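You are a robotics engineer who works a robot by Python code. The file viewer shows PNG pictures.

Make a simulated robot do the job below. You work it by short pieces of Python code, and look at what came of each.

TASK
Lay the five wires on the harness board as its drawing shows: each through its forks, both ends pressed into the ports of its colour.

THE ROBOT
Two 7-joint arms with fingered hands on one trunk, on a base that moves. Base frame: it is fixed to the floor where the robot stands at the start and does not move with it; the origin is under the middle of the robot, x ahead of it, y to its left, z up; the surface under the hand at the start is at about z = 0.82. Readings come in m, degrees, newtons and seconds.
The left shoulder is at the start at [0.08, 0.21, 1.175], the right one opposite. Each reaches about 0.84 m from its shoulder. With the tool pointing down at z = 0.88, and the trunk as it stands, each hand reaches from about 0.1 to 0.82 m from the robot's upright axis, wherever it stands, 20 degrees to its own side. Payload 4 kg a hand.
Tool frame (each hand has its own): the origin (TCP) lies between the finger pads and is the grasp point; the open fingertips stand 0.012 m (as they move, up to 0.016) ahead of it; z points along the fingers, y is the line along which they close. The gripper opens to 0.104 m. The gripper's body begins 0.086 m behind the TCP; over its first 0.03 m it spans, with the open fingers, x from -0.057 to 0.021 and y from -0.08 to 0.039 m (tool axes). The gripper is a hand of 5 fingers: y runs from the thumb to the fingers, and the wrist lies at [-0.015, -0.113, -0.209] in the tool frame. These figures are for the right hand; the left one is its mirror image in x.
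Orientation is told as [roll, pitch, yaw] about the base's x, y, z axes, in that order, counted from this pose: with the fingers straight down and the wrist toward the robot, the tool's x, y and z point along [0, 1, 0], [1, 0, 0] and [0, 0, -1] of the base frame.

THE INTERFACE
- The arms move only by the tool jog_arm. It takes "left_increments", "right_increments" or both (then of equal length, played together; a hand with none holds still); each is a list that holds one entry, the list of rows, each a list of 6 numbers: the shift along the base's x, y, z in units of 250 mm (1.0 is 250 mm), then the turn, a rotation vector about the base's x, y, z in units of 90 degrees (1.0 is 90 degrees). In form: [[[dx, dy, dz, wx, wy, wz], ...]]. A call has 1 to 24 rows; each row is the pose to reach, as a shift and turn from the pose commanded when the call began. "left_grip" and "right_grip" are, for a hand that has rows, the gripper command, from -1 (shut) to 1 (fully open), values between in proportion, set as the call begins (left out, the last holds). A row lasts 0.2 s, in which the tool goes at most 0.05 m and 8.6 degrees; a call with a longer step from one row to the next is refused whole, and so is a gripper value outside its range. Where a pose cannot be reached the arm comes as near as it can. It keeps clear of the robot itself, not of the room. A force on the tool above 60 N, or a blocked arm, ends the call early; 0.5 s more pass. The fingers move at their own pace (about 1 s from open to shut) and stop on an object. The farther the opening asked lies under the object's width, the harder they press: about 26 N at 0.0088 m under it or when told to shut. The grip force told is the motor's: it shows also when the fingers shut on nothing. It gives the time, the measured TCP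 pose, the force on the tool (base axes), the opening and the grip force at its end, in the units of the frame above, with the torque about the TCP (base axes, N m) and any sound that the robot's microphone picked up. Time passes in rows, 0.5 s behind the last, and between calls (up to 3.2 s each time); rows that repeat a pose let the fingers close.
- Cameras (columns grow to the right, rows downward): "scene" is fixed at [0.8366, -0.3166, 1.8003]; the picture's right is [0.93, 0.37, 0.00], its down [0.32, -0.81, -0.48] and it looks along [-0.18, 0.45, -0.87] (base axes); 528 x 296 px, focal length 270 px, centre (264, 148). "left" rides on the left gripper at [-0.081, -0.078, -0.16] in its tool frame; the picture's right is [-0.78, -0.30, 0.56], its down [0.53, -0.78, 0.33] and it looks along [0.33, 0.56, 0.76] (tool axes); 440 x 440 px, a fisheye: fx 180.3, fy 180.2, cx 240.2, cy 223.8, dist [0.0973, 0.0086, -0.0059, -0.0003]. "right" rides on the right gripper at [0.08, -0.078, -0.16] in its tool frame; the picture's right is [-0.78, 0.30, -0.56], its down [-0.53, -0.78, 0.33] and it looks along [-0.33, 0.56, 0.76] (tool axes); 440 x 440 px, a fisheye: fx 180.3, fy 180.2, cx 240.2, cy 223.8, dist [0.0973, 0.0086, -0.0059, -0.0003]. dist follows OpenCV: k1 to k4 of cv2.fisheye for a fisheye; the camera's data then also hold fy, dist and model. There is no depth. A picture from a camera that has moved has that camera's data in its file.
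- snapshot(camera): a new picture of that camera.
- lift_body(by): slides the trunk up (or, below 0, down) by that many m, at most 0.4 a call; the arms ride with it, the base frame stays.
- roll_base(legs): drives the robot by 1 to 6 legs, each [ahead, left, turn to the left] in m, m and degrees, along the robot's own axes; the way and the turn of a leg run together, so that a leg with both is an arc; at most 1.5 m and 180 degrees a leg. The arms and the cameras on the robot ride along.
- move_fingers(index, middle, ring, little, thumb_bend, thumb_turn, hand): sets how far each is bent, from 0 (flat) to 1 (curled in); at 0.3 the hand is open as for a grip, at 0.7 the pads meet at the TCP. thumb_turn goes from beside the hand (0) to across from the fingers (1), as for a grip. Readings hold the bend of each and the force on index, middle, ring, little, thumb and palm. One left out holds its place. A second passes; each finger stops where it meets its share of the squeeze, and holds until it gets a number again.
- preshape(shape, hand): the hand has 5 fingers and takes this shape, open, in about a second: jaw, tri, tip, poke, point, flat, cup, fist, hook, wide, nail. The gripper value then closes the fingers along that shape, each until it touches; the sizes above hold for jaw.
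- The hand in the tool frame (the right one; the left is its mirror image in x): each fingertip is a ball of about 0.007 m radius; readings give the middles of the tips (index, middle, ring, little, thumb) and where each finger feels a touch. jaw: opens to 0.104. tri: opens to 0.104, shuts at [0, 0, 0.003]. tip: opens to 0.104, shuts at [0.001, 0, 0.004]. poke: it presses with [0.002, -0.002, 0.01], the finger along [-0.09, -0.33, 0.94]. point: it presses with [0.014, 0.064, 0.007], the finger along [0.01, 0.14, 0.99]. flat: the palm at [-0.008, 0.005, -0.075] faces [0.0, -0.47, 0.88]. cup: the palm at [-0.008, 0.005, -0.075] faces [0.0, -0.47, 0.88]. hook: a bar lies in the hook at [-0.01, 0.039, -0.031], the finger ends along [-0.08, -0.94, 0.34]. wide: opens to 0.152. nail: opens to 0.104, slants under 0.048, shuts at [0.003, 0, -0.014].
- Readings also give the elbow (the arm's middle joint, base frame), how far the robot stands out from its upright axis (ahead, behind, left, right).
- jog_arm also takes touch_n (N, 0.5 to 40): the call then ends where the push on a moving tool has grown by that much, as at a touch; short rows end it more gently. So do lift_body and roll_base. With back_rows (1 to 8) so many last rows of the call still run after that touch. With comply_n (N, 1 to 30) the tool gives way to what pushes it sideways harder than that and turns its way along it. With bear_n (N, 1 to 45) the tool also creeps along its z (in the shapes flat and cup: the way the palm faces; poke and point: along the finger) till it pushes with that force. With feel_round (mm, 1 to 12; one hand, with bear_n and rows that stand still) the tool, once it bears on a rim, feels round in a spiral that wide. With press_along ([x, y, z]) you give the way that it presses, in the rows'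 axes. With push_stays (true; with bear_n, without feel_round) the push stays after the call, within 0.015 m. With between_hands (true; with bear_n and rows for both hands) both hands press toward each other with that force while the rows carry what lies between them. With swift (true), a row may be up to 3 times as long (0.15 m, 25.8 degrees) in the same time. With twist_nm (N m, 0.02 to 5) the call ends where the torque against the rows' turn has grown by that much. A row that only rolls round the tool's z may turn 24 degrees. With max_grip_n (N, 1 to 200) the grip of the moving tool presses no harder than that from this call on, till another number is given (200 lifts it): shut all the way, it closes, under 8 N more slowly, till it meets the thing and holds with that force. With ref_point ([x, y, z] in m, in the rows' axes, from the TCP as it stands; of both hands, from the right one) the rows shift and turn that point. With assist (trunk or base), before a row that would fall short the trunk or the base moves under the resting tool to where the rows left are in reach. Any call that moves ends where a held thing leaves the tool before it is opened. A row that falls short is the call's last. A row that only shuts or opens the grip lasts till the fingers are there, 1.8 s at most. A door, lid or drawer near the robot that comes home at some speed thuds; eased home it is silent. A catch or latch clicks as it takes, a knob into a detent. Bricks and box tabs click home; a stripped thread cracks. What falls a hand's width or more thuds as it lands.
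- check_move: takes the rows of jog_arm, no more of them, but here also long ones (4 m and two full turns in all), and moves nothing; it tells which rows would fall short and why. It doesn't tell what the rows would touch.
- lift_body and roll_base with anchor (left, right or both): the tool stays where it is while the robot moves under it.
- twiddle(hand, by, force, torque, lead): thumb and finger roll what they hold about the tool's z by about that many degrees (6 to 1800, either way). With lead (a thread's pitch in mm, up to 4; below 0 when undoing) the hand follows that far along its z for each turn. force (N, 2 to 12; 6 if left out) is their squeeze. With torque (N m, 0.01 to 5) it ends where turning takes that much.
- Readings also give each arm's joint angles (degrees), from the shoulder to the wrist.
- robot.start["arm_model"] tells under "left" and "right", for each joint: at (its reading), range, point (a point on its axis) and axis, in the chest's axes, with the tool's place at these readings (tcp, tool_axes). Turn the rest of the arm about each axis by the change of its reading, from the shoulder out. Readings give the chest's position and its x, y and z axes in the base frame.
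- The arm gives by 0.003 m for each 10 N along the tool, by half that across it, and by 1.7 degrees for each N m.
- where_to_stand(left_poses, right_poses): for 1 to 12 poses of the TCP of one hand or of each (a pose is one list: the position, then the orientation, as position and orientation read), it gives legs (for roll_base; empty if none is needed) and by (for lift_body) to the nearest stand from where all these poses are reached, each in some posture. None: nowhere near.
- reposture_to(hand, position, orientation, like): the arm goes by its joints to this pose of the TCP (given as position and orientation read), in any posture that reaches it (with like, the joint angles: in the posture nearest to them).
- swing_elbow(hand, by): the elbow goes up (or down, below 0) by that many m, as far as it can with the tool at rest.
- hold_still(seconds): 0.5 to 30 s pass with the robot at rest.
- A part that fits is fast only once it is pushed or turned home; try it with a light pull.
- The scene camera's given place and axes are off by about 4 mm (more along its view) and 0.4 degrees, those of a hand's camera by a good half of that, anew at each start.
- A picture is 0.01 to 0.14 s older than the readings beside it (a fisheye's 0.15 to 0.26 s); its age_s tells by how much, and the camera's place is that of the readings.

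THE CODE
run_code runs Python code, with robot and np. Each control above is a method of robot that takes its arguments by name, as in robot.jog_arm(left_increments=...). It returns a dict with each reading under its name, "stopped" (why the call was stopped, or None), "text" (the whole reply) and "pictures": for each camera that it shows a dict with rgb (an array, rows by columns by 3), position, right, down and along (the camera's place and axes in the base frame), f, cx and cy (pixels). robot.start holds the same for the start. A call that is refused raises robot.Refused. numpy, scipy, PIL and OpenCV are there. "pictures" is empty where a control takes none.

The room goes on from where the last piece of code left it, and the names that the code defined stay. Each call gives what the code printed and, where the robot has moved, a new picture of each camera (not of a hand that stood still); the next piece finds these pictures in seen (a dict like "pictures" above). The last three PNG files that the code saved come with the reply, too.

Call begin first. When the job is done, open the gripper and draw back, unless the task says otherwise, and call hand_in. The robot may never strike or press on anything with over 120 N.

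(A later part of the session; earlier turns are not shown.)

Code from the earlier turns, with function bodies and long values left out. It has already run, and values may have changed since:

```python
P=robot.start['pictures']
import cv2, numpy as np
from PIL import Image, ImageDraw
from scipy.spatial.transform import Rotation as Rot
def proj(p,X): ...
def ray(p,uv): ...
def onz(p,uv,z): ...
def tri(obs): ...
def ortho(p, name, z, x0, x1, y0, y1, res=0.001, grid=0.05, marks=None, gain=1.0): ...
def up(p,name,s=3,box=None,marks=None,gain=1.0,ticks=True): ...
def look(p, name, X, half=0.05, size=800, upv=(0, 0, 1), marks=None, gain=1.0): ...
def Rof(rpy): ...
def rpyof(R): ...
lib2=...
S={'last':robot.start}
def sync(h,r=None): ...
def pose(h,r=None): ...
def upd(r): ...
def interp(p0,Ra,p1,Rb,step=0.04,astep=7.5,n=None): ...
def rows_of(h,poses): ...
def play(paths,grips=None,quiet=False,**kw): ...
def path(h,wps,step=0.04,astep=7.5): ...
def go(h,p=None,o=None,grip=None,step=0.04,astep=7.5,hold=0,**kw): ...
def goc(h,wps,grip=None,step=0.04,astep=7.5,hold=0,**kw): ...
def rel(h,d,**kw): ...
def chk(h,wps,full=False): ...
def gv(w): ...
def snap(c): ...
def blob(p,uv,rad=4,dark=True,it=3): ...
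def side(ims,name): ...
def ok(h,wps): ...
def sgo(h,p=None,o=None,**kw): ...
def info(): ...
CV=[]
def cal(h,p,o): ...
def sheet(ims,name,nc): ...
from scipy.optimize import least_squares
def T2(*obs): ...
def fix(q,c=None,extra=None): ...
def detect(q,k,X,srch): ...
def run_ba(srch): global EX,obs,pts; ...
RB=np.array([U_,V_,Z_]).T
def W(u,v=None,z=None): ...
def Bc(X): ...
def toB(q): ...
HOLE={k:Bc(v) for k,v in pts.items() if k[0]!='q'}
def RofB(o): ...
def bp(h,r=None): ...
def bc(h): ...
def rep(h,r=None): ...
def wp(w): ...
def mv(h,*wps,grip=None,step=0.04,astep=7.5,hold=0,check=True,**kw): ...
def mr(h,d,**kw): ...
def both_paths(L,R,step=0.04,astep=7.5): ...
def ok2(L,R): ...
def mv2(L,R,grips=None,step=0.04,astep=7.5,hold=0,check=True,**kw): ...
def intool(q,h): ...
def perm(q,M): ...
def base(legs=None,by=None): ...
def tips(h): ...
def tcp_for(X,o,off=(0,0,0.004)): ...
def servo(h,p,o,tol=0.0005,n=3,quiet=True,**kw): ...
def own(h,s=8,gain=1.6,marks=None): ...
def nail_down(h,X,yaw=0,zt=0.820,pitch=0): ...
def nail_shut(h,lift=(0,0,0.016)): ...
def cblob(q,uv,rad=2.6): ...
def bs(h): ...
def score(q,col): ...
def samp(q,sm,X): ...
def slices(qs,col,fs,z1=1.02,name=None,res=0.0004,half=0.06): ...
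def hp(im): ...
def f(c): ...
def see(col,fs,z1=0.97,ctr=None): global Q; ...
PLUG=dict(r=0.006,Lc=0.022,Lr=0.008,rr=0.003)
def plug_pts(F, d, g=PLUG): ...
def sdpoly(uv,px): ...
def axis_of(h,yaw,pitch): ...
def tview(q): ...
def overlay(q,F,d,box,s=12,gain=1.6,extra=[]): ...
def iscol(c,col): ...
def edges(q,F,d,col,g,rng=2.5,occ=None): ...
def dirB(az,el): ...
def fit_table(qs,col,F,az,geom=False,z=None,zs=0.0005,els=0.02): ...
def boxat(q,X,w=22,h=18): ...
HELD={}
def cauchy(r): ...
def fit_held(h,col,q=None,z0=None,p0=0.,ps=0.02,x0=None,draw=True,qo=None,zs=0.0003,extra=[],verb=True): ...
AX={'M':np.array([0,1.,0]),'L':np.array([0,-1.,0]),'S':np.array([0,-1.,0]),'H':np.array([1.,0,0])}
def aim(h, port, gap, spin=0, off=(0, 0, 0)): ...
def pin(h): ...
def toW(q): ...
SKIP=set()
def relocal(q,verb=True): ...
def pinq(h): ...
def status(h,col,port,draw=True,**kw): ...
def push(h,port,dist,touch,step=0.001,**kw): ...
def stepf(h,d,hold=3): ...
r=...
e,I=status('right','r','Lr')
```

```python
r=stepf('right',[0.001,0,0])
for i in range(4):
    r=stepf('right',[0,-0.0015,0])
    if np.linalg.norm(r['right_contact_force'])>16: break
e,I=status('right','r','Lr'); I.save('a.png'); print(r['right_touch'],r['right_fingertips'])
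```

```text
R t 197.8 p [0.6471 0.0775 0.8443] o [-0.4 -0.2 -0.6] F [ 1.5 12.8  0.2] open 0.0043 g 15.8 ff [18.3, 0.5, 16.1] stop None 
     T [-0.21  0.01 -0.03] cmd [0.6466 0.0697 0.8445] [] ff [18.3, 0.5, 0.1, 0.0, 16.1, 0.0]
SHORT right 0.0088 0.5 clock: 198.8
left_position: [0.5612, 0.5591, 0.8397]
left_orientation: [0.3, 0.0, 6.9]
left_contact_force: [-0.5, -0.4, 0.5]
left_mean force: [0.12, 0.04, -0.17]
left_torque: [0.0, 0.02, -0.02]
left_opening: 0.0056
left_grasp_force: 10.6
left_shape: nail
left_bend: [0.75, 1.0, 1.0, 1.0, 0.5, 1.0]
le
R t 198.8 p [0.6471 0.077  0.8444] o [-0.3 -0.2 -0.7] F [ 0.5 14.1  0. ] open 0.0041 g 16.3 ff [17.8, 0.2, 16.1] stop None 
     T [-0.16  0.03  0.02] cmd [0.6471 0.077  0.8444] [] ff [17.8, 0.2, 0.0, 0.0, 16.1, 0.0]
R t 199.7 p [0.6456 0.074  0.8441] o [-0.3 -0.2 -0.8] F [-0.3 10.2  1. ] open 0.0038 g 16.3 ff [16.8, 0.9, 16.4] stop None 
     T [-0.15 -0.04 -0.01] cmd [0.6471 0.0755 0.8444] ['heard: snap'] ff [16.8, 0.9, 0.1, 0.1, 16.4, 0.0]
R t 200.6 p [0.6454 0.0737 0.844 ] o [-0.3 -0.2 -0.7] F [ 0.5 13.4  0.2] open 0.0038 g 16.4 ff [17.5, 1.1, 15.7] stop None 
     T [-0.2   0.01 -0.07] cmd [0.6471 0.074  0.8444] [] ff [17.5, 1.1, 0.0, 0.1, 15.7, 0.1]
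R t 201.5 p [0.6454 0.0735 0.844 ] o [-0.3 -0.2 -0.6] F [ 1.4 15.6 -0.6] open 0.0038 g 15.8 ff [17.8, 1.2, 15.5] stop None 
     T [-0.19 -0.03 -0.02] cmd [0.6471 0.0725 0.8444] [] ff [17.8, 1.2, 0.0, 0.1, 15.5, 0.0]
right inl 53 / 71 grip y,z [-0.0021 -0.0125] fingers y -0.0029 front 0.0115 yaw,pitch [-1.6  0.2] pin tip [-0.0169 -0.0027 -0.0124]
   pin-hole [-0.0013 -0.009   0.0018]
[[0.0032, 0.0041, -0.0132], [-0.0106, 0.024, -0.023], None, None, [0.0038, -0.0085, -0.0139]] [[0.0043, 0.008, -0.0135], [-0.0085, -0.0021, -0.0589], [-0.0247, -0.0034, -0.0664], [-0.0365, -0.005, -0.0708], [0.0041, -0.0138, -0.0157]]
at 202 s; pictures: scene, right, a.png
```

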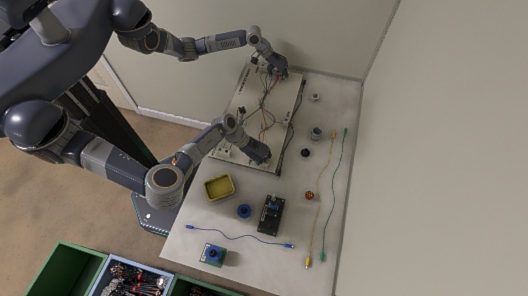

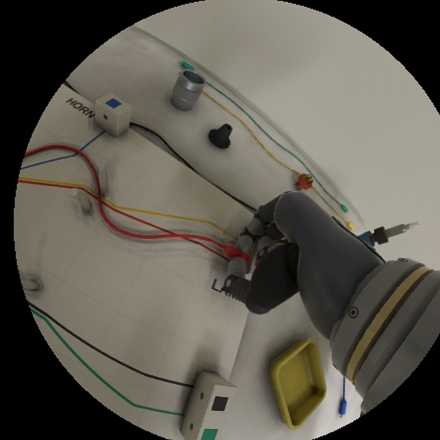

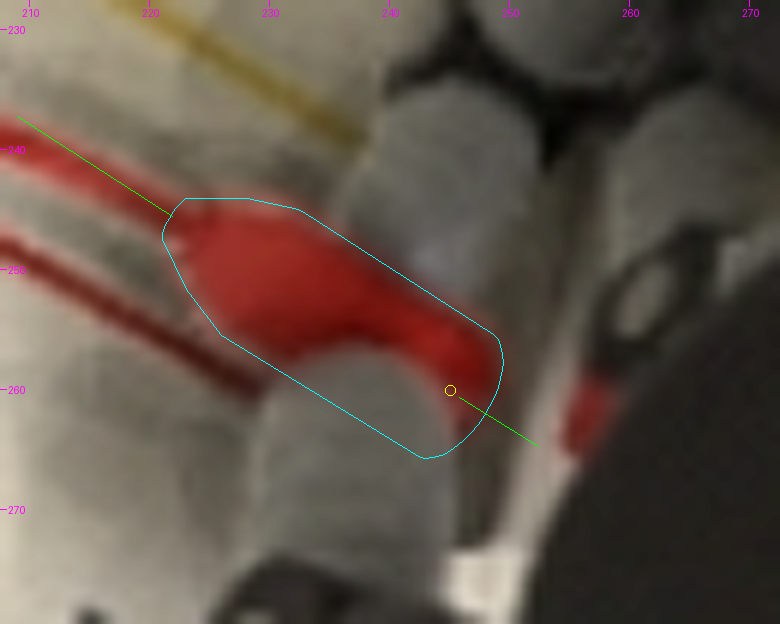

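```python
import inspect
lib2=lib2.replace('e>0.008','e>0.02'); open('lib2.py','w').write(lib2)
src=lib2[lib2.index('def play('):lib2.index('def path(')]; exec(src)
def FB(h):
    r=S['last']; return Bc(r.get(h+'_mean force',r[h+'_contact_force']))
def sounds(r): return [l for l in r['text'].split('\n') if l.startswith('heard')]
def st(h,d,hold=3,**kw):
    r=mr(h,d,hold=hold,check=False,quiet=True,**kw); print('   p',bp(h)[0],'F',np.round(FB(h),1),'open',r[h+'_opening'],sounds(r),r['stopped'] or ''); return r
def pulltest(h,port,target=3.0):
    a=AX[port[0]]
    for i in range(10):
        f=FB(h)@a
        if f>target-0.7: break
        r=st(h,-a*np.clip((target-f)*0.0005,0.0008,0.004))
        if r['stopped']: break
    p1=bp(h)[0]; f1=FB(h)@a
    r=st(h,FB(h)*0.0006)
    return f1
pulltest('right','Lr')
```

```text
p [0.6455 0.0738 0.844 ] F [-0.4  9.9  0.3] open 0.0037 [] 
   p [0.6461 0.0739 0.843 ] F [-2.2  3.9  1.5] open 0.0037 [] 
   p [0.6465 0.0745 0.8445] F [-2.7 -0.4  0.6] open 0.0038 [] 
   p [0.6465 0.0749 0.8445] F [-2.8 -2.5  0.7] open 0.0038 [] 
   p [0.6458 0.0745 0.8434] F [ 0.4 -0.9 -0.6] open 0.0035 []
at 206 s; pictures: scene
```

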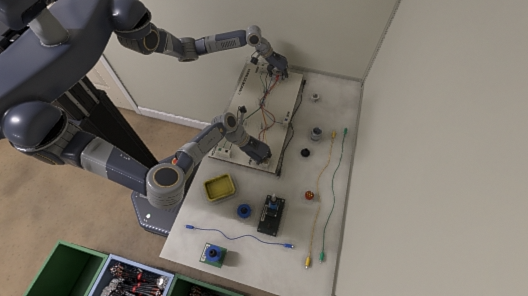

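```python
r=mv('right',None,grip=gv(0.021),hold=5); print(r.get('right_touch'),r['right_finger forces'])
mr('right',[0,0.002,0.012],step=0.004,touch_n=4)
mr('right',[0,0.01,0.05],step=0.02,hold=1)
b=bs('right'); look(b,'a.png',HOLE['Lr']+[0,0.01,0],0.04,700,gain=1.6)
print(ok('right',[wp(([0.62,0.20,0.96],[0,0,20])),wp(([0.66,0.40,0.96],[0,-30,70]))]))
```

```text
R t 208.5 p [0.6458 0.0754 0.8441] o [-0.5 -0.4 -1.1] F [-0.  -0.4  0.8] open 0.0208 g 0.0 ff [0.0, 0.9, 0.1] stop None 
[None, [-0.0109, 0.0322, -0.0225], None, None, None] [0.0, 0.9, 0.1, 0.0, 0.1, 0.1]
R t 209.7 p [0.6451 0.0776 0.8559] o [-0.5 -0.3 -1.1] F [0.3 1.6 0.2] open 0.0207 g 0.0 ff [0.0, 0.0, 0.0] stop None 
R t 210.9 p [0.6461 0.0872 0.9059] o [-0.5 -0.3 -1.1] F [0.4 1.1 0.8] open 0.0207 g 0.0 ff [0.0, 0.0, 0.0] stop None 
True
at 211 s; pictures: scene, right, a.png
```

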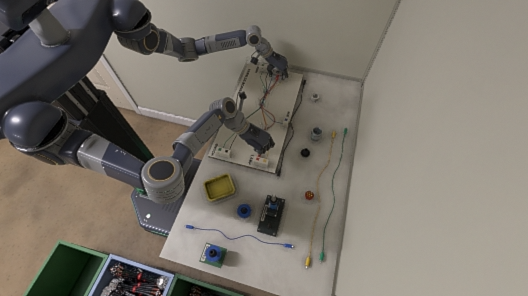

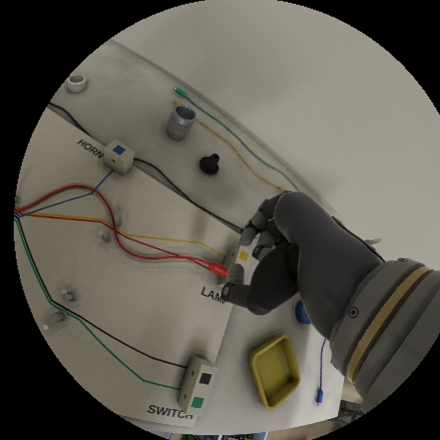

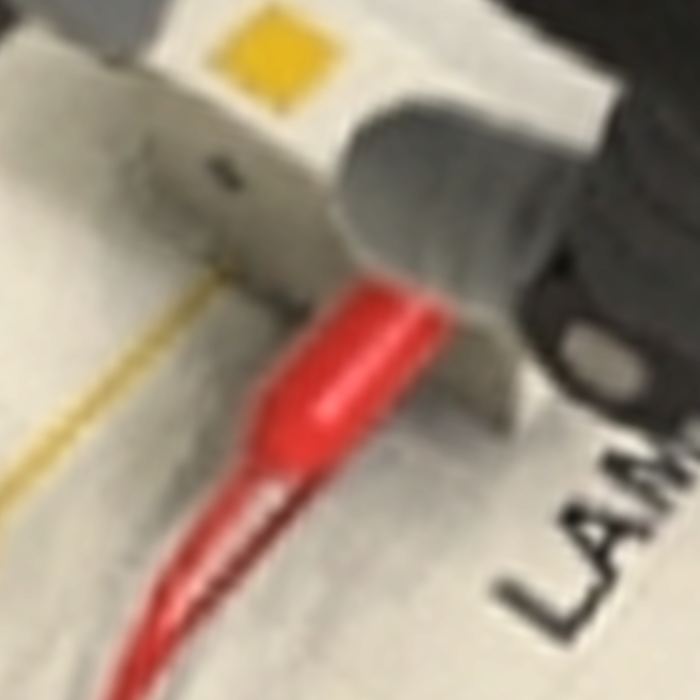

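```python
src=inspect.getsource(fit_held) if False else None
def fit_held(h,col,q=None,z0=-0.012,p0=0.,ps=0.02,x0=None,draw=True,qo=None,zs=0.002,extra=[],verb=True,gy=None,ys=0.0005):
    q=q or bs(h); t=tview(q); ft=np.array(S['last'][h+'_fingertips']); th_=ft[4]
    c=proj(t,th_); c2=proj(t,th_+np.array([0,-0.02,-0.008]))
    def occ(p):
        w=np.clip((p-c)@(c2-c)/((c2-c)@(c2-c)),0,1); return np.linalg.norm(p-c-w*(c2-c))<9.0
    gx=0.0035*(1 if h=='right' else -1); gy=(ft[0][1]+ft[4][1])/2 if gy is None else gy
    def FD(x):
        d=axis_of(h,x[3],x[4]); return np.array([gx,x[0],x[1]])+d*x[2],d
    best=None
    for s0 in ((0.009,0.012,0.015,0.018) if x0 is None else (x0[2],)):
        x=np.array([gy,z0,s0,0,p0]) if x0 is None else np.array(x0)
        for rng in (4,3,2,1.5):
            E=edges(t,*FD(x),col,PLUG,rng,occ); Eo=[edges(o_,*FD(x),col,PLUG,rng) for o_ in (qo or [])]
            if len(E)<8: break
            def f(x):
                Pp=plug_pts(*FD(x))
                return np.r_[cauchy(np.r_[sdpoly(proj(t,Pp),E)+x[5],np.concatenate([np.zeros(0)]+[sdpoly(proj(o_,Pp),e) for o_,e in zip(qo or [],Eo) if len(e)])]/0.3)*0.5,(x[1]-z0)/zs,(x[4]-p0)/ps,(x[0]-gy)/ys,x[5]/0.2]
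            s=least_squares(f,np.r_[x[:5],0],x_scale=[1e-3,1e-3,1e-3,.05,.05,0.5]); x=s.x
        else:
            sc_=(np.abs(s.fun)<0.5).sum()
            if best is None or sc_>best[0]: best=(sc_,x,E,len(s.fun))
    sc_,x,E,n=best; F,d=FD(x); HELD[h]=dict(F=F,d=d,x=x,t=t,q=q)
    if verb: print(' ',h,'inl',sc_,'/',n,'grip y,z',x[:2],'fing y',round(gy,4),'sep',round(ft[0][1]-ft[4][1],4),'front',round(x[2],4),'yaw,pitch',np.round(np.degrees(x[3:5]),1),'tip',F+d*0.009)
    p,R=q['tcp']
    if draw: return overlay(t,F,d,(205,228,270,280) if h=='left' else (208,228,273,280),extra=[R.T@(np.asarray(X)-p) for X in extra])
def align(h,col,port,gap=0.003,n=3,spin=0,**kw):
    a=AX[port[0]]
    for i in range(n+1):
        e,I=status(h,col,port,**kw); err=-a*gap-e; lat=err-a*(err@a)
        p,R=HELD[h]['q']['tcp']; pt,Rt=aim(h,port,gap,spin); da=np.degrees(Rot.from_matrix(Rt@R.T).magnitude())
        if (np.linalg.norm(lat)<0.0006 and abs(err@a)<0.0015 and da<2.5) or i==n: break
        pc,Rc=bc(h)
        if da>1.5: mv(h,(pc+pt-p,Rt@R.T@Rc),step=0.003,astep=3,hold=2,quiet=True,check=False)
        else: mr(h,err,step=0.003,hold=2,quiet=True,check=False)
    return I
SKIP|={'Lr'}
mv('left',None,grip=-1,hold=4,max_grip_n=16)
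I1=align('left','r','Mr')
r=push('left','Mr',0.010,3); print(FB('left'))
e,I2=status('left','r','Mr'); side([I1,I2],'a.png')
```

```text
L t 211.9 p [0.6109 0.5051 0.8408] o [ 0.3 -0.1  1.7] F [0.5 0.4 0.5] open 0.0052 g 15.7 ff [15.2, 0.1, 14.9] stop None 
  left inl 63 / 74 grip y,z [-0.0022 -0.0104] fing y -0.002 sep 0.0196 front 0.015 yaw,pitch [2.1 0.1] tip [ 0.0205 -0.0013 -0.0103]
   pin-hole [ 0.0008 -0.0111 -0.0024]
  left inl 59 / 83 grip y,z [-0.0012 -0.0169] fing y -0.002 sep 0.0196 front 0.0121 yaw,pitch [3.2 0.5] tip [ 0.0176 -0.     -0.0167]
   pin-hole [-0.0024 -0.0058  0.0051]
  left inl 65 / 82 grip y,z [-0.0013 -0.0167] fing y -0.002 sep 0.0196 front 0.013 yaw,pitch [3.4 0.2] tip [ 0.0185 -0.     -0.0166]
   pin-hole [ 0.0001 -0.004   0.0006]
L t 215.4 p [0.6114 0.517  0.8385] o [ 0.5 -0.1  1.7] F [ 0.8 -0.3  0. ] open 0.0052 g 15.8 ff [15.0, 0.0, 14.8] stop stopped in row 4 (left hand): the force on the tool changed by as much as was asked; the commanded pose now lies on the row's line, as far along as the tool got 
[0.0471 0.297  1.25  ]
  left inl 72 / 81 grip y,z [-0.0019 -0.0128] fing y -0.002 sep 0.0196 front 0.0135 yaw,pitch [ 2. -0.] tip [ 0.019  -0.0011 -0.0128]
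   pin-hole [ 0.0017 -0.001  -0.0023]
at 215 s; pictures: scene, left, a.png
```

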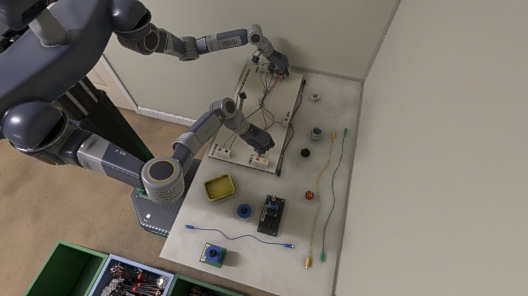

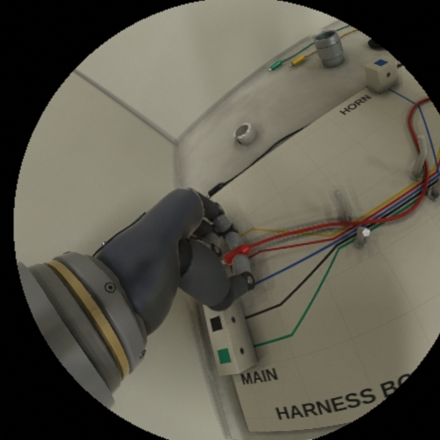

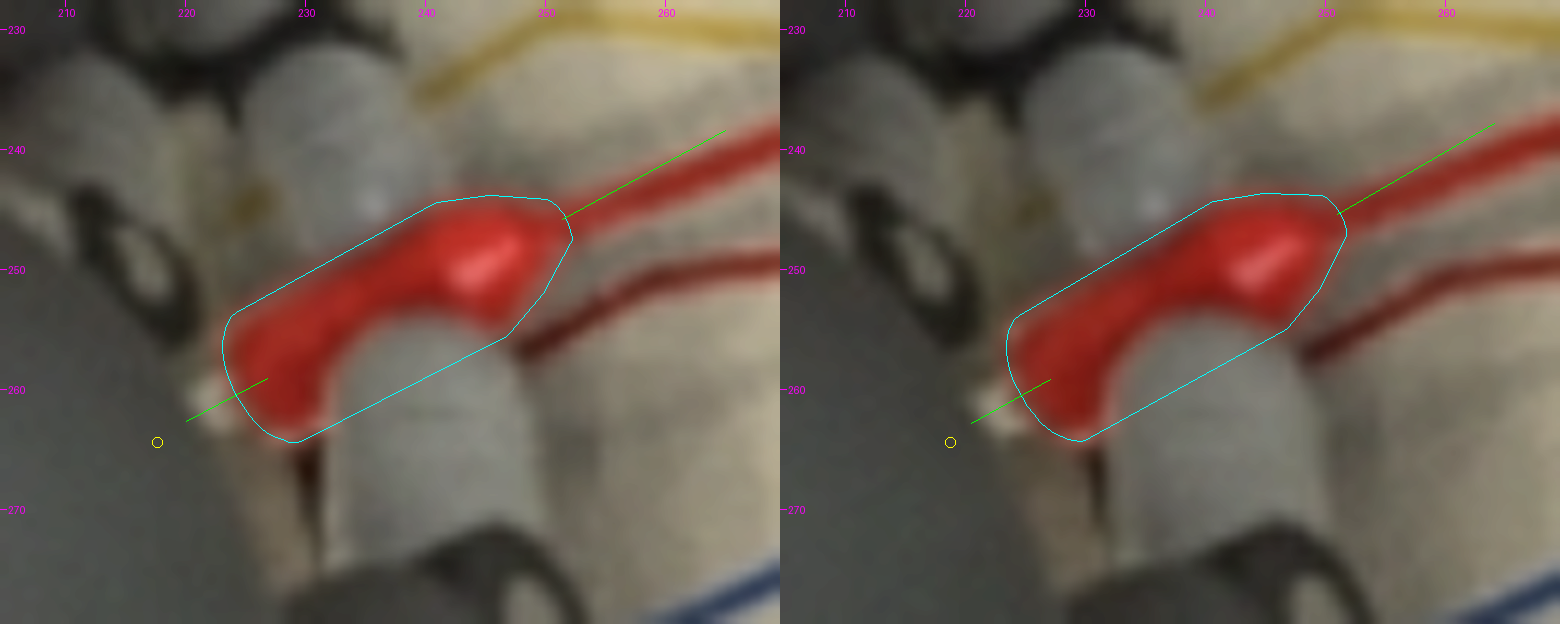

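```python
def upd(r):
    old={k:v for k,v in S['last'].items() if not(k.endswith('mean force') or k.endswith('_touch') or k=='heard')}
    S['last']={**old,**r}; return r
st('left',[0,-0.003,0.002])
I1=align('left','r','Mr',z0=-0.0133,zs=1e-5,ps=0.005)
r=push('left','Mr',0.010,3); print(r.get('left_touch'))
e,I2=status('left','r','Mr',z0=-0.0133,zs=1e-5,ps=0.005); side([I1,I2],'a.png')
```

```text
p [0.6113 0.5127 0.8388] F [-0.   0.2  0. ] open 0.0052 [] 
  left inl 72 / 82 grip y,z [-0.0011 -0.0133] fing y -0.002 sep 0.0196 front 0.0159 yaw,pitch [ 1.5 -0. ] tip [ 0.0214 -0.0004 -0.0133]
   pin-hole [ 0.0018 -0.0031 -0.0027]
  left inl 70 / 83 grip y,z [-0.0012 -0.0133] fing y -0.002 sep 0.0196 front 0.0124 yaw,pitch [1.5 0. ] tip [ 0.0178 -0.0007 -0.0133]
   pin-hole [-0.0006 -0.0041  0.002 ]
  left inl 69 / 84 grip y,z [-0.0004 -0.0133] fing y -0.002 sep 0.0196 front 0.0154 yaw,pitch [1. 0.] tip [ 0.0209  0.     -0.0133]
   pin-hole [ 0.0013 -0.0023 -0.0009]
  left inl 65 / 77 grip y,z [-0.0006 -0.0133] fing y -0.002 sep 0.0196 front 0.0159 yaw,pitch [1.2 0. ] tip [ 0.0214 -0.0001 -0.0133]
   pin-hole [-0.001  -0.0026 -0.0006]
L t 220.9 p [0.6101 0.5177 0.8419] o [ 0.5 -0.1  1.7] F [ 0.2 -0.   0.2] open 0.0052 g 16.0 ff [15.4, 0.1, 14.9] stop stopped in row 7 (left hand): the force on the tool changed by as much as was asked; the commanded pose now lies on the row's line, as far along as the tool got 
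[[-0.0029, 0.0041, -0.0131], None, None, None, [-0.0031, -0.0071, -0.0146]]
  left inl 73 / 81 grip y,z [-0.0028 -0.0133] fing y -0.002 sep 0.0196 front 0.0142 yaw,pitch [ 1. -0.] tip [ 0.0197 -0.0023 -0.0133]
   pin-hole [-0.0008  0.0009  0.0017]
at 221 s; pictures: scene, left, a.png
```

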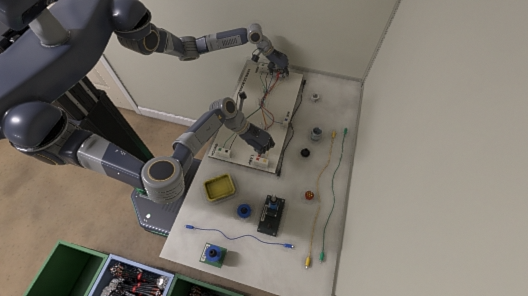

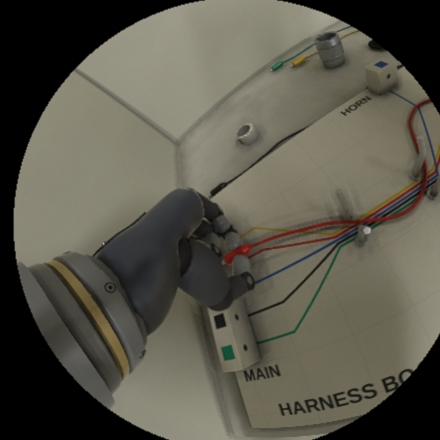

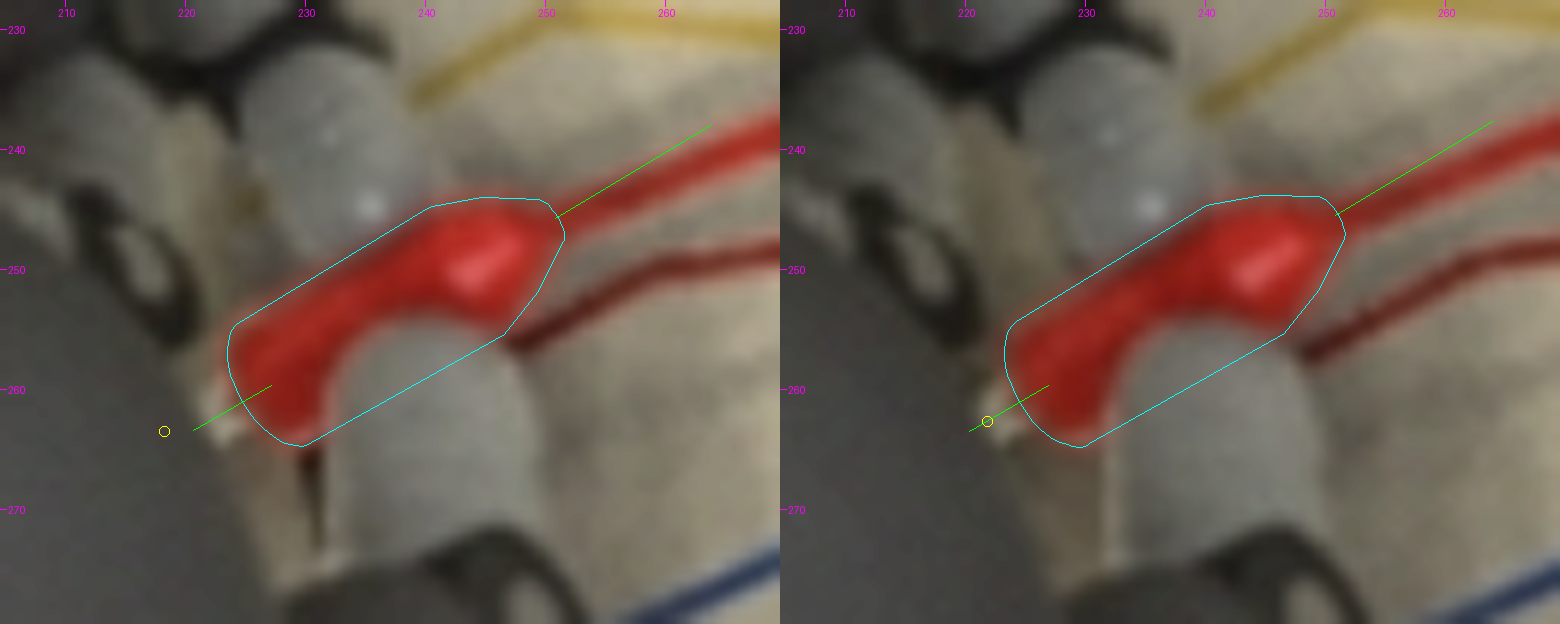

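```python
CT={}
for h in ('left','right'):
    L=[]
    for q in [x for x in CV if x['hand']==h]:
        p,R=q['tcp']; M=np.array([q['right'],q['down'],q['along']]).T
        L.append(np.r_[R.T@(q['position']-p),Rot.from_matrix(R.T@M).as_rotvec()])
    L=np.array(L); q=P[h]; p,R=pose(h,robot.start); M=np.array([q['right'],q['down'],q['along']]).T
    print(h,L.mean(0),L.std(0),'start',R.T@(q['position']-p),Rot.from_matrix(R.T@M).as_rotvec())
    CT[h]=np.r_[R.T@(q['position']-p),L.mean(0)[3:]]
def bs(h):
    q=dict(snap(h)); q['hand']=h
    if h!='scene':
        M=np.array([q['right'],q['down'],q['along']],float).T; R=Rot.from_matrix(M).as_matrix()@Rot.from_rotvec(CT[h][3:]).as_matrix().T
        q['tcp']=(Bc(q['position']-R@CT[h][:3]),RB.T@R)
    return toB(fix(q))
KW=dict(z0=-0.0133,zs=1e-5,ps=0.005)
for i in range(3):
    q=relocal(bs('left')); fit_held('left','r',q,draw=False,**KW); print(pinq('left')-HOLE['Mr'],q['tcp'][0],bp('left')[0])
```

```text
left [-0.0806 -0.0786 -0.1595 -0.6746 -0.671  -2.5079] [0.0009 0.0009 0.0005 0.0023 0.0017 0.0009] start [-0.0793 -0.0783 -0.1586] [-0.673  -0.6725 -2.5076]
right [ 0.0807 -0.0785 -0.1606 -0.6725  0.6717  2.5077] [0.0015 0.0008 0.0009 0.0027 0.0037 0.0014] start [ 0.0804 -0.0789 -0.1607] [-0.6752  0.6703  2.5062]
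  reloc [ 0.0002  0.0002  0.0005 -0.0003 -0.     -0.0008] {'Mg': [0.0, -0.0], 'Mk': [-0.0, 0.0], 'H': [-0.0, -0.0], 'qMg': [-0.1, -0.1], 'qMk': [-0.0, 0.0], 'qH': [0.0, -0.0]}
  left inl 70 / 81 grip y,z [-0.0027 -0.0133] fing y -0.002 sep 0.0196 front 0.015 yaw,pitch [ 0.9 -0. ] tip [ 0.0205 -0.0023 -0.0133]
[-0.0009  0.0009  0.0018] [0.6102 0.5171 0.8426] [0.6101 0.5177 0.8419]
  reloc [ 0.0002  0.0002  0.0005 -0.0003 -0.     -0.0008] {'Mg': [0.0, -0.0], 'Mk': [-0.0, 0.0], 'H': [-0.0, -0.0], 'qMg': [-0.1, -0.1], 'qMk': [-0.0, 0.1], 'qH': [0.0, -0.0]}
  left inl 70 / 81 grip y,z [-0.0027 -0.0133] fing y -0.002 sep 0.0196 front 0.015 yaw,pitch [ 0.7 -0. ] tip [ 0.0205 -0.0024 -0.0133]
[-0.001   0.0009  0.0018] [0.6102 0.5171 0.8426] [0.6101 0.5177 0.8419]
  reloc [ 0.0002  0.0002  0.0005 -0.0003 -0.     -0.0008] {'Mg': [0.0, -0.0], 'Mk': [-0.0, 0.1], 'H': [-0.0, -0.0], 'qMg': [-0.1, -0.1], 'qMk': [-0.0, 0.0], 'qH': [0.0, -0.0]}
  left inl 72 / 81 grip y,z [-0.0027 -0.0133] fing y -0.002 sep 0.0196 front 0.0149 yaw,pitch [ 0.8 -0. ] tip [ 0.0204 -0.0024 -0.0133]
[-0.001   0.0008  0.0018] [0.6102 0.5171 0.8426] [0.6101 0.5177 0.8419]
at 221 s; pictures: none, as the robot has not moved
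```

```python
CT['left'][:3]=[-0.0806,-0.0784,-0.160]; CT['right'][:3]=[0.0804,-0.0784,-0.160]
e,I0=status('left','r','Mr',**KW)
def press(h,port,fmax,n=16,stp=0.0015,gain=0.0004):
    a=AX[port[0]]; F=FB(h)
    for i in range(n):
        lat=F-a*(F@a); d=np.clip(lat*gain,-0.001,0.001)*(np.linalg.norm(lat)>1.2)
        r=st(h,a*stp+d); F=FB(h)
        if sounds(r): return 'snap'
        if r['stopped']: return 'stop'
        if -F@a>fmax: return 'force'
    return 'end'
print(press('left','Mr',6))
e,I2=status('left','r','Mr',**KW); side([I0,I2],'a.png')
```

```text
left inl 71 / 80 grip y,z [-0.0021 -0.0133] fing y -0.002 sep 0.0196 front 0.0145 yaw,pitch [ 0.5 -0. ] tip [ 0.02   -0.0019 -0.0133]
   pin-hole [-0.0004  0.0017  0.0004]
   p [0.6098 0.5179 0.8417] F [ 0.3 -3.1  0. ] open 0.0052 [] 
   p [0.6103 0.5189 0.841 ] F [ 0.5 -4.6  0.2] open 0.0052 [] 
   p [0.61   0.5196 0.842 ] F [ 0.2 -5.7  0.2] open 0.0056 [] 
   p [0.61   0.52   0.8421] F [-0.1 -8.   1.3] open 0.0057 [] 
force
  left inl 74 / 82 grip y,z [-0.0021 -0.0133] fing y -0.002 sep 0.0196 front 0.0141 yaw,pitch [-0.1 -0. ] tip [ 0.0196 -0.0021 -0.0133]
   pin-hole [-0.0004  0.0031  0.0008]
at 225 s; pictures: scene, a.png
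```

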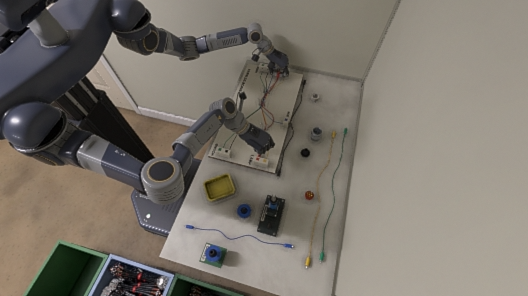

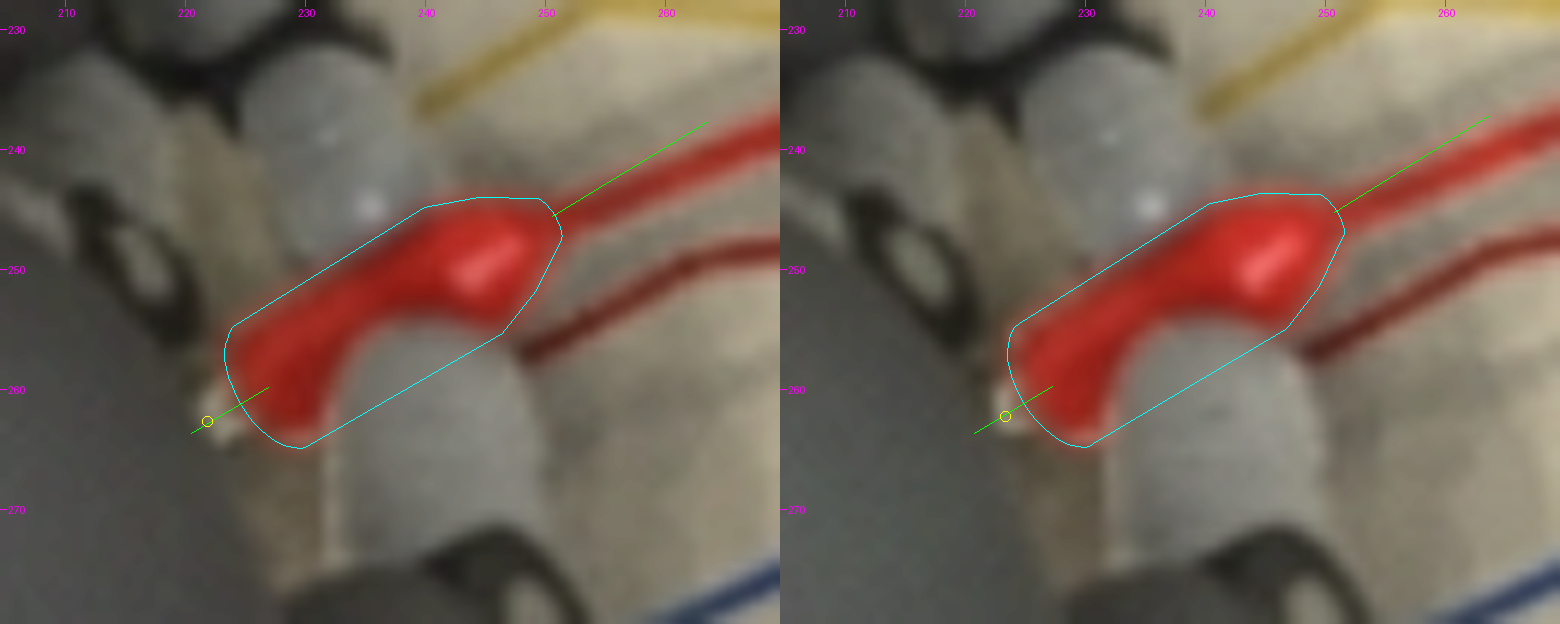

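```python
res=press('left','Mr',19); print(res)
e,I2=status('left','r','Mr',**KW); I2.save('a.png')
```

```text
p [0.61   0.5209 0.8424] F [-0.2 -9.5  1.7] open 0.0057 [] 
   p [0.6107 0.5209 0.8437] F [  0.1 -10.    0.6] open 0.0057 [] 
   p [0.61   0.5223 0.8433] F [  0.3 -11.1   1.4] open 0.0057 [] 
   p [0.6102 0.5227 0.8435] F [  0.3 -12.1   1. ] open 0.0057 [] 
   p [0.6106 0.5232 0.8435] F [  0.  -13.5   0.9] open 0.0057 [] 
   p [0.6107 0.5238 0.8437] F [  0.1 -15.2   0.8] open 0.0057 [] 
   p [0.6103 0.5233 0.8429] F [ -1.8 -16.9   1. ] open 0.0057 [] 
   p [0.6095 0.5267 0.8427] F [  0.2 -16.7   1. ] open 0.0056 [] 
   p [0.6109 0.5269 0.8432] F [ -0.2 -16.5   0.5] open 0.005 ['heard: snap'] 
snap
  left inl 75 / 84 grip y,z [-0.0024 -0.0133] fing y -0.0024 sep 0.0204 front 0.0117 yaw,pitch [-3.2  0. ] tip [ 0.0171 -0.0036 -0.0133]
   pin-hole [-0.0015  0.0085  0.0025]
at 233 s; pictures: scene, left, a.png
```

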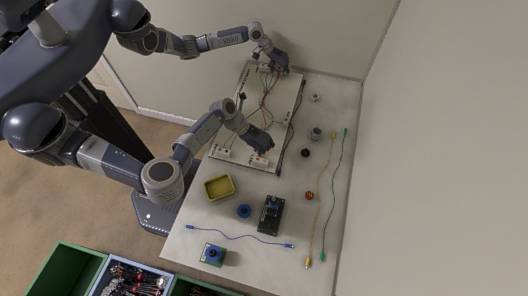

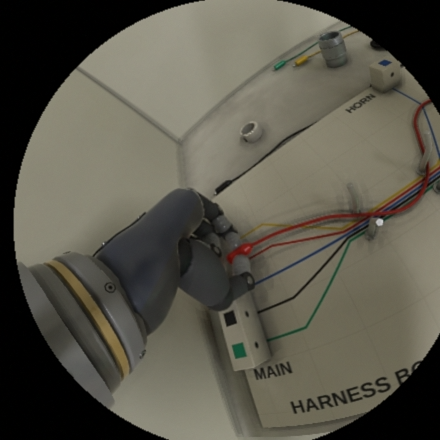

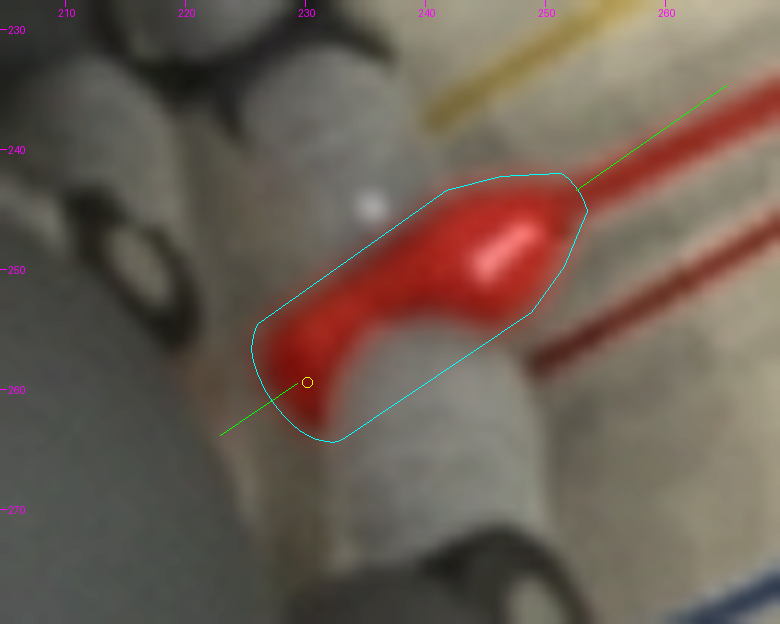

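```python
pulltest('left','Mr')
r=mv('left',None,grip=gv(0.021),hold=5); print(r.get('left_touch'))
mr('left',[0,-0.002,0.012],step=0.004,touch_n=4)
mv('left',bc('left')[0]+[0,-0.005,0.03],([0.60,0.50,0.95],[0,0,0]),step=0.02,hold=1)
mv('right',([0.62,0.12,0.95],[0,0,0]),hold=1)
SKIP|={'Mr'}
def boardview(name='a.png'):
    a=bs('left'); b=bs('right')
    sheet([ortho(a,'I',0.84,0.44,0.76,0.02,0.60,0.0005,None,gain=1.5),ortho(b,'I',0.84,0.44,0.76,0.02,0.60,0.0005,None,gain=1.5)],name,1)
boardview()
```

```text
p [0.6105 0.5265 0.8432] F [  0.7 -10.9   0.4] open 0.0049 [] 
   p [0.6093 0.5272 0.8433] F [-0.4 -6.4  0.3] open 0.005 [] 
   p [0.6099 0.5256 0.8433] F [ 0.2 -1.8  0.6] open 0.0049 [] 
   p [0.6081 0.5241 0.8442] F [-0.4  2.6  0.3] open 0.0046 [] 
   p [0.6082 0.5241 0.8443] F [-0.9  1.6 -1.3] open 0.0046 [] 
L t 239.3 p [0.6094 0.5235 0.8448] o [ 0.5 -0.1  1.6] F [-0.7  0.5  1.2] open 0.021 g 0.1 ff [0.0, 0.0, 0.0] stop None 
None
L t 240.5 p [0.6089 0.5232 0.8558] o [ 0.5 -0.1  1.6] F [ 0.1 -0.   0.6] open 0.021 g 0.1 ff [0.0, 0.0, 0.0] stop None 
L t 242.0 p [0.6    0.5015 0.9506] o [ 0.2  0.  -0.1] F [-0.1  0.2  1.4] open 0.021 g 0.0 ff [0.1, 0.1, 0.0] stop None 
R t 242.9 p [0.6195 0.1122 0.95  ] o [-0.4 -0.2 -0.7] F [ 0.8 -0.4  0.9] open 0.0207 g 0.0 ff [0.0, 0.1, 0.1] stop None
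at 243 s; pictures: scene, right, left, a.png
```

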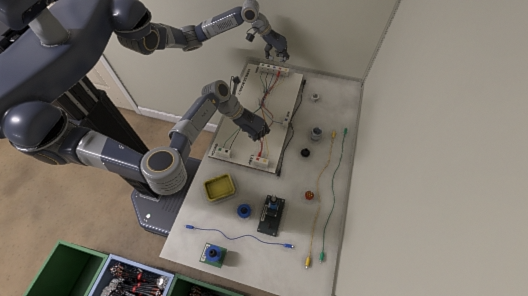

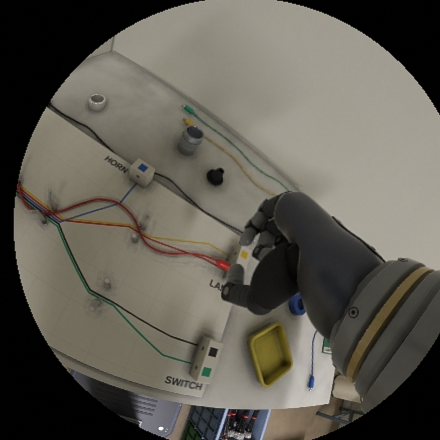

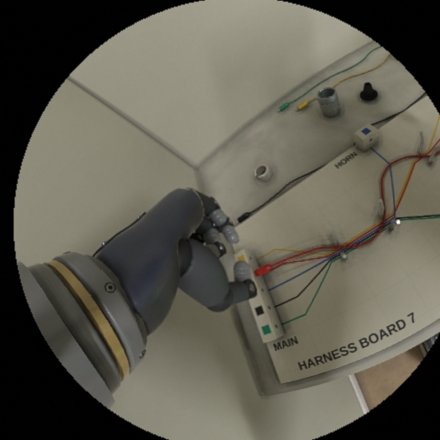

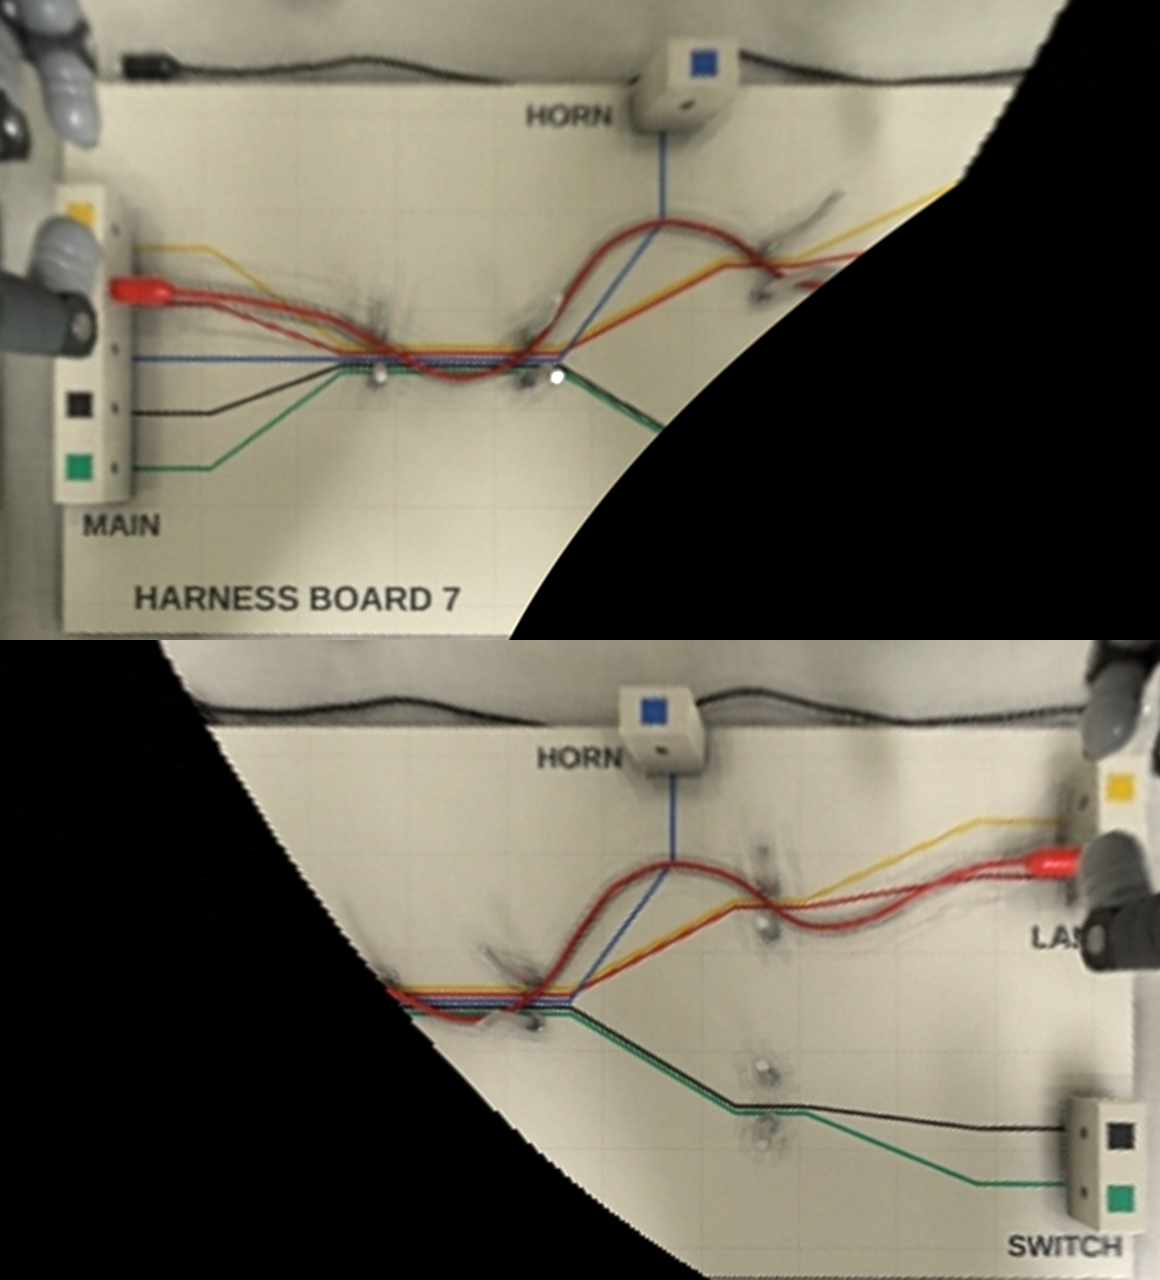

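```python
mv2([([0.66,0.46,1.05],[0,0,-20])],[([0.62,0.14,1.0],[30,0,0])],quiet=True)
mv2([([0.66,0.41,1.04],[0,0,-30])],[([0.60,0.30,0.99],[75,0,0])],grips={'right':gv(0.006)},hold=4)
ims=[]
for w in (0.006,0.016):
    mv('right',None,grip=gv(w),hold=5,quiet=True)
    a=bs('left'); b=bs('right'); a['tcp']=b['tcp']; t=tview(a); print(t['position'],S['last']['right_fingertips'][0],S['last']['right_fingertips'][4])
    M=np.array([[0,0,-1],[0,1,0],[1,0,0.]])
    I=ortho(perm(t,M),'I',0.003,-0.02,0.10,-0.075,0.065,0.00017,0.01,gain=1.9); D=ImageDraw.Draw(I)
    for y in (-0.002-0.028,-0.002,-0.002+0.028):
        c=((0.065-y)/0.00017,(0.10-0.012)/0.00017); rr=0.006/0.00017; D.ellipse([c[0]-rr,c[1]-rr,c[0]+rr,c[1]+rr],outline=(255,0,0))
    ims.append(I)
side(ims,'a.png')
```

```text
L t 246.4 p [0.6586 0.4121 1.0404] o [ -0.1  -0.  -29.8] F [-0.2  0.5 -0.3] open 0.021 g 0.1 ff [0.0, 0.0, 0.1] stop None 
R t 246.4 p [0.5999 0.2931 0.9897] o [74.8  0.5  0. ] F [-0.3  0.1  0.6] open 0.007 g 0.0 ff [0.0, 0.0, 0.0] stop None 
[ 0.2233 -0.0484  0.0334] [0.0041, 0.0117, -0.0137] [0.0031, -0.011, -0.0148]
[ 0.2233 -0.0484  0.0334] [0.0027, 0.0163, -0.013] [0.0029, -0.0156, -0.0144]
at 249 s; pictures: scene, right, left, a.png
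```

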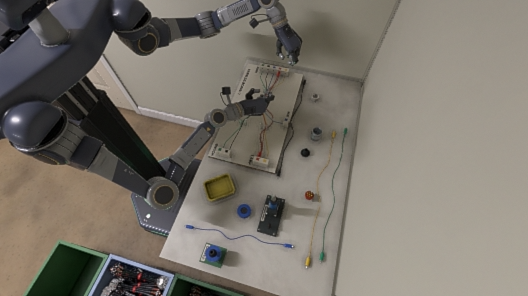

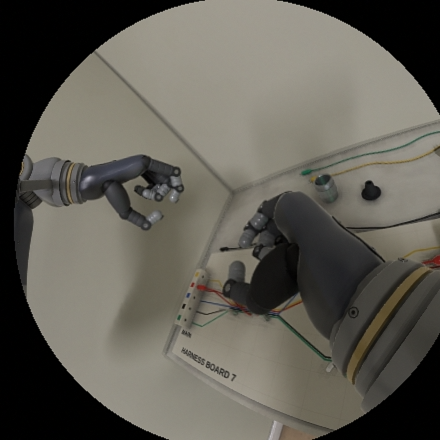

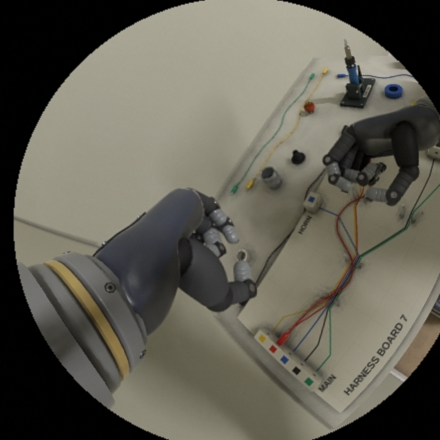

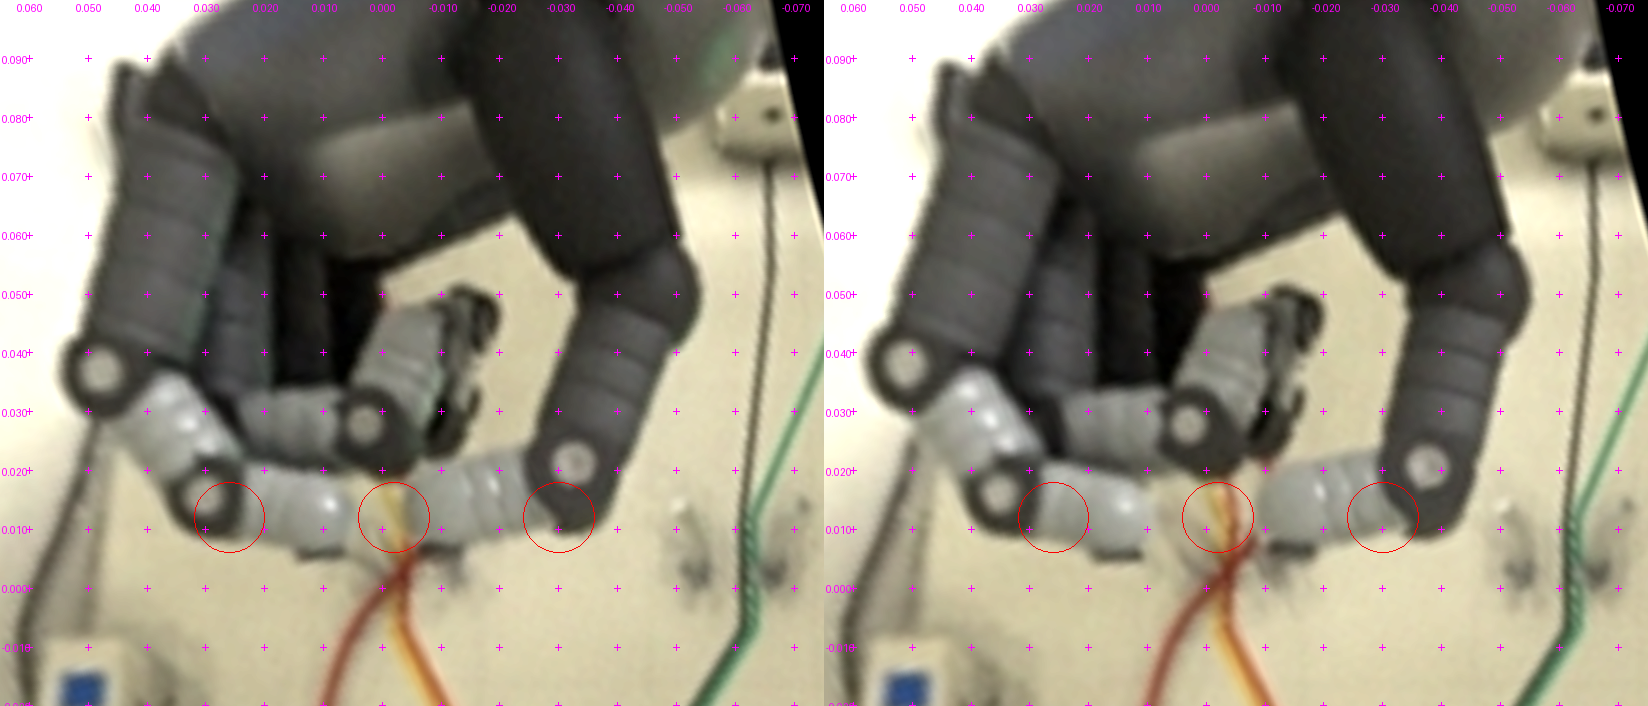

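```python
mv('right',None,grip=gv(0.006),hold=4,quiet=True)
r=upd(robot.move_fingers(middle=1,ring=1,little=1,hand='right')); print(r['right_fingertips'],r['right_bend'])
ims=[]
a=bs('left'); b=bs('right'); a['tcp']=b['tcp']; t=tview(a)
for x in (-0.010,-0.026):
    I=ortho(perm(t,M),'I',x,-0.02,0.10,-0.075,0.065,0.00017,0.01,gain=2.2); ims.append(I)
side(ims,'a.png')
```

```text
[[0.0054, 0.0098, -0.0133], [-0.0101, -0.0074, -0.0568], [-0.0246, -0.0087, -0.0616], [-0.036, -0.0099, -0.0671], [0.0035, -0.011, -0.0159]] [0.74, 1.0, 1.0, 1.0, 0.5, 1.0]
at 252 s; pictures: scene, right, a.png
```

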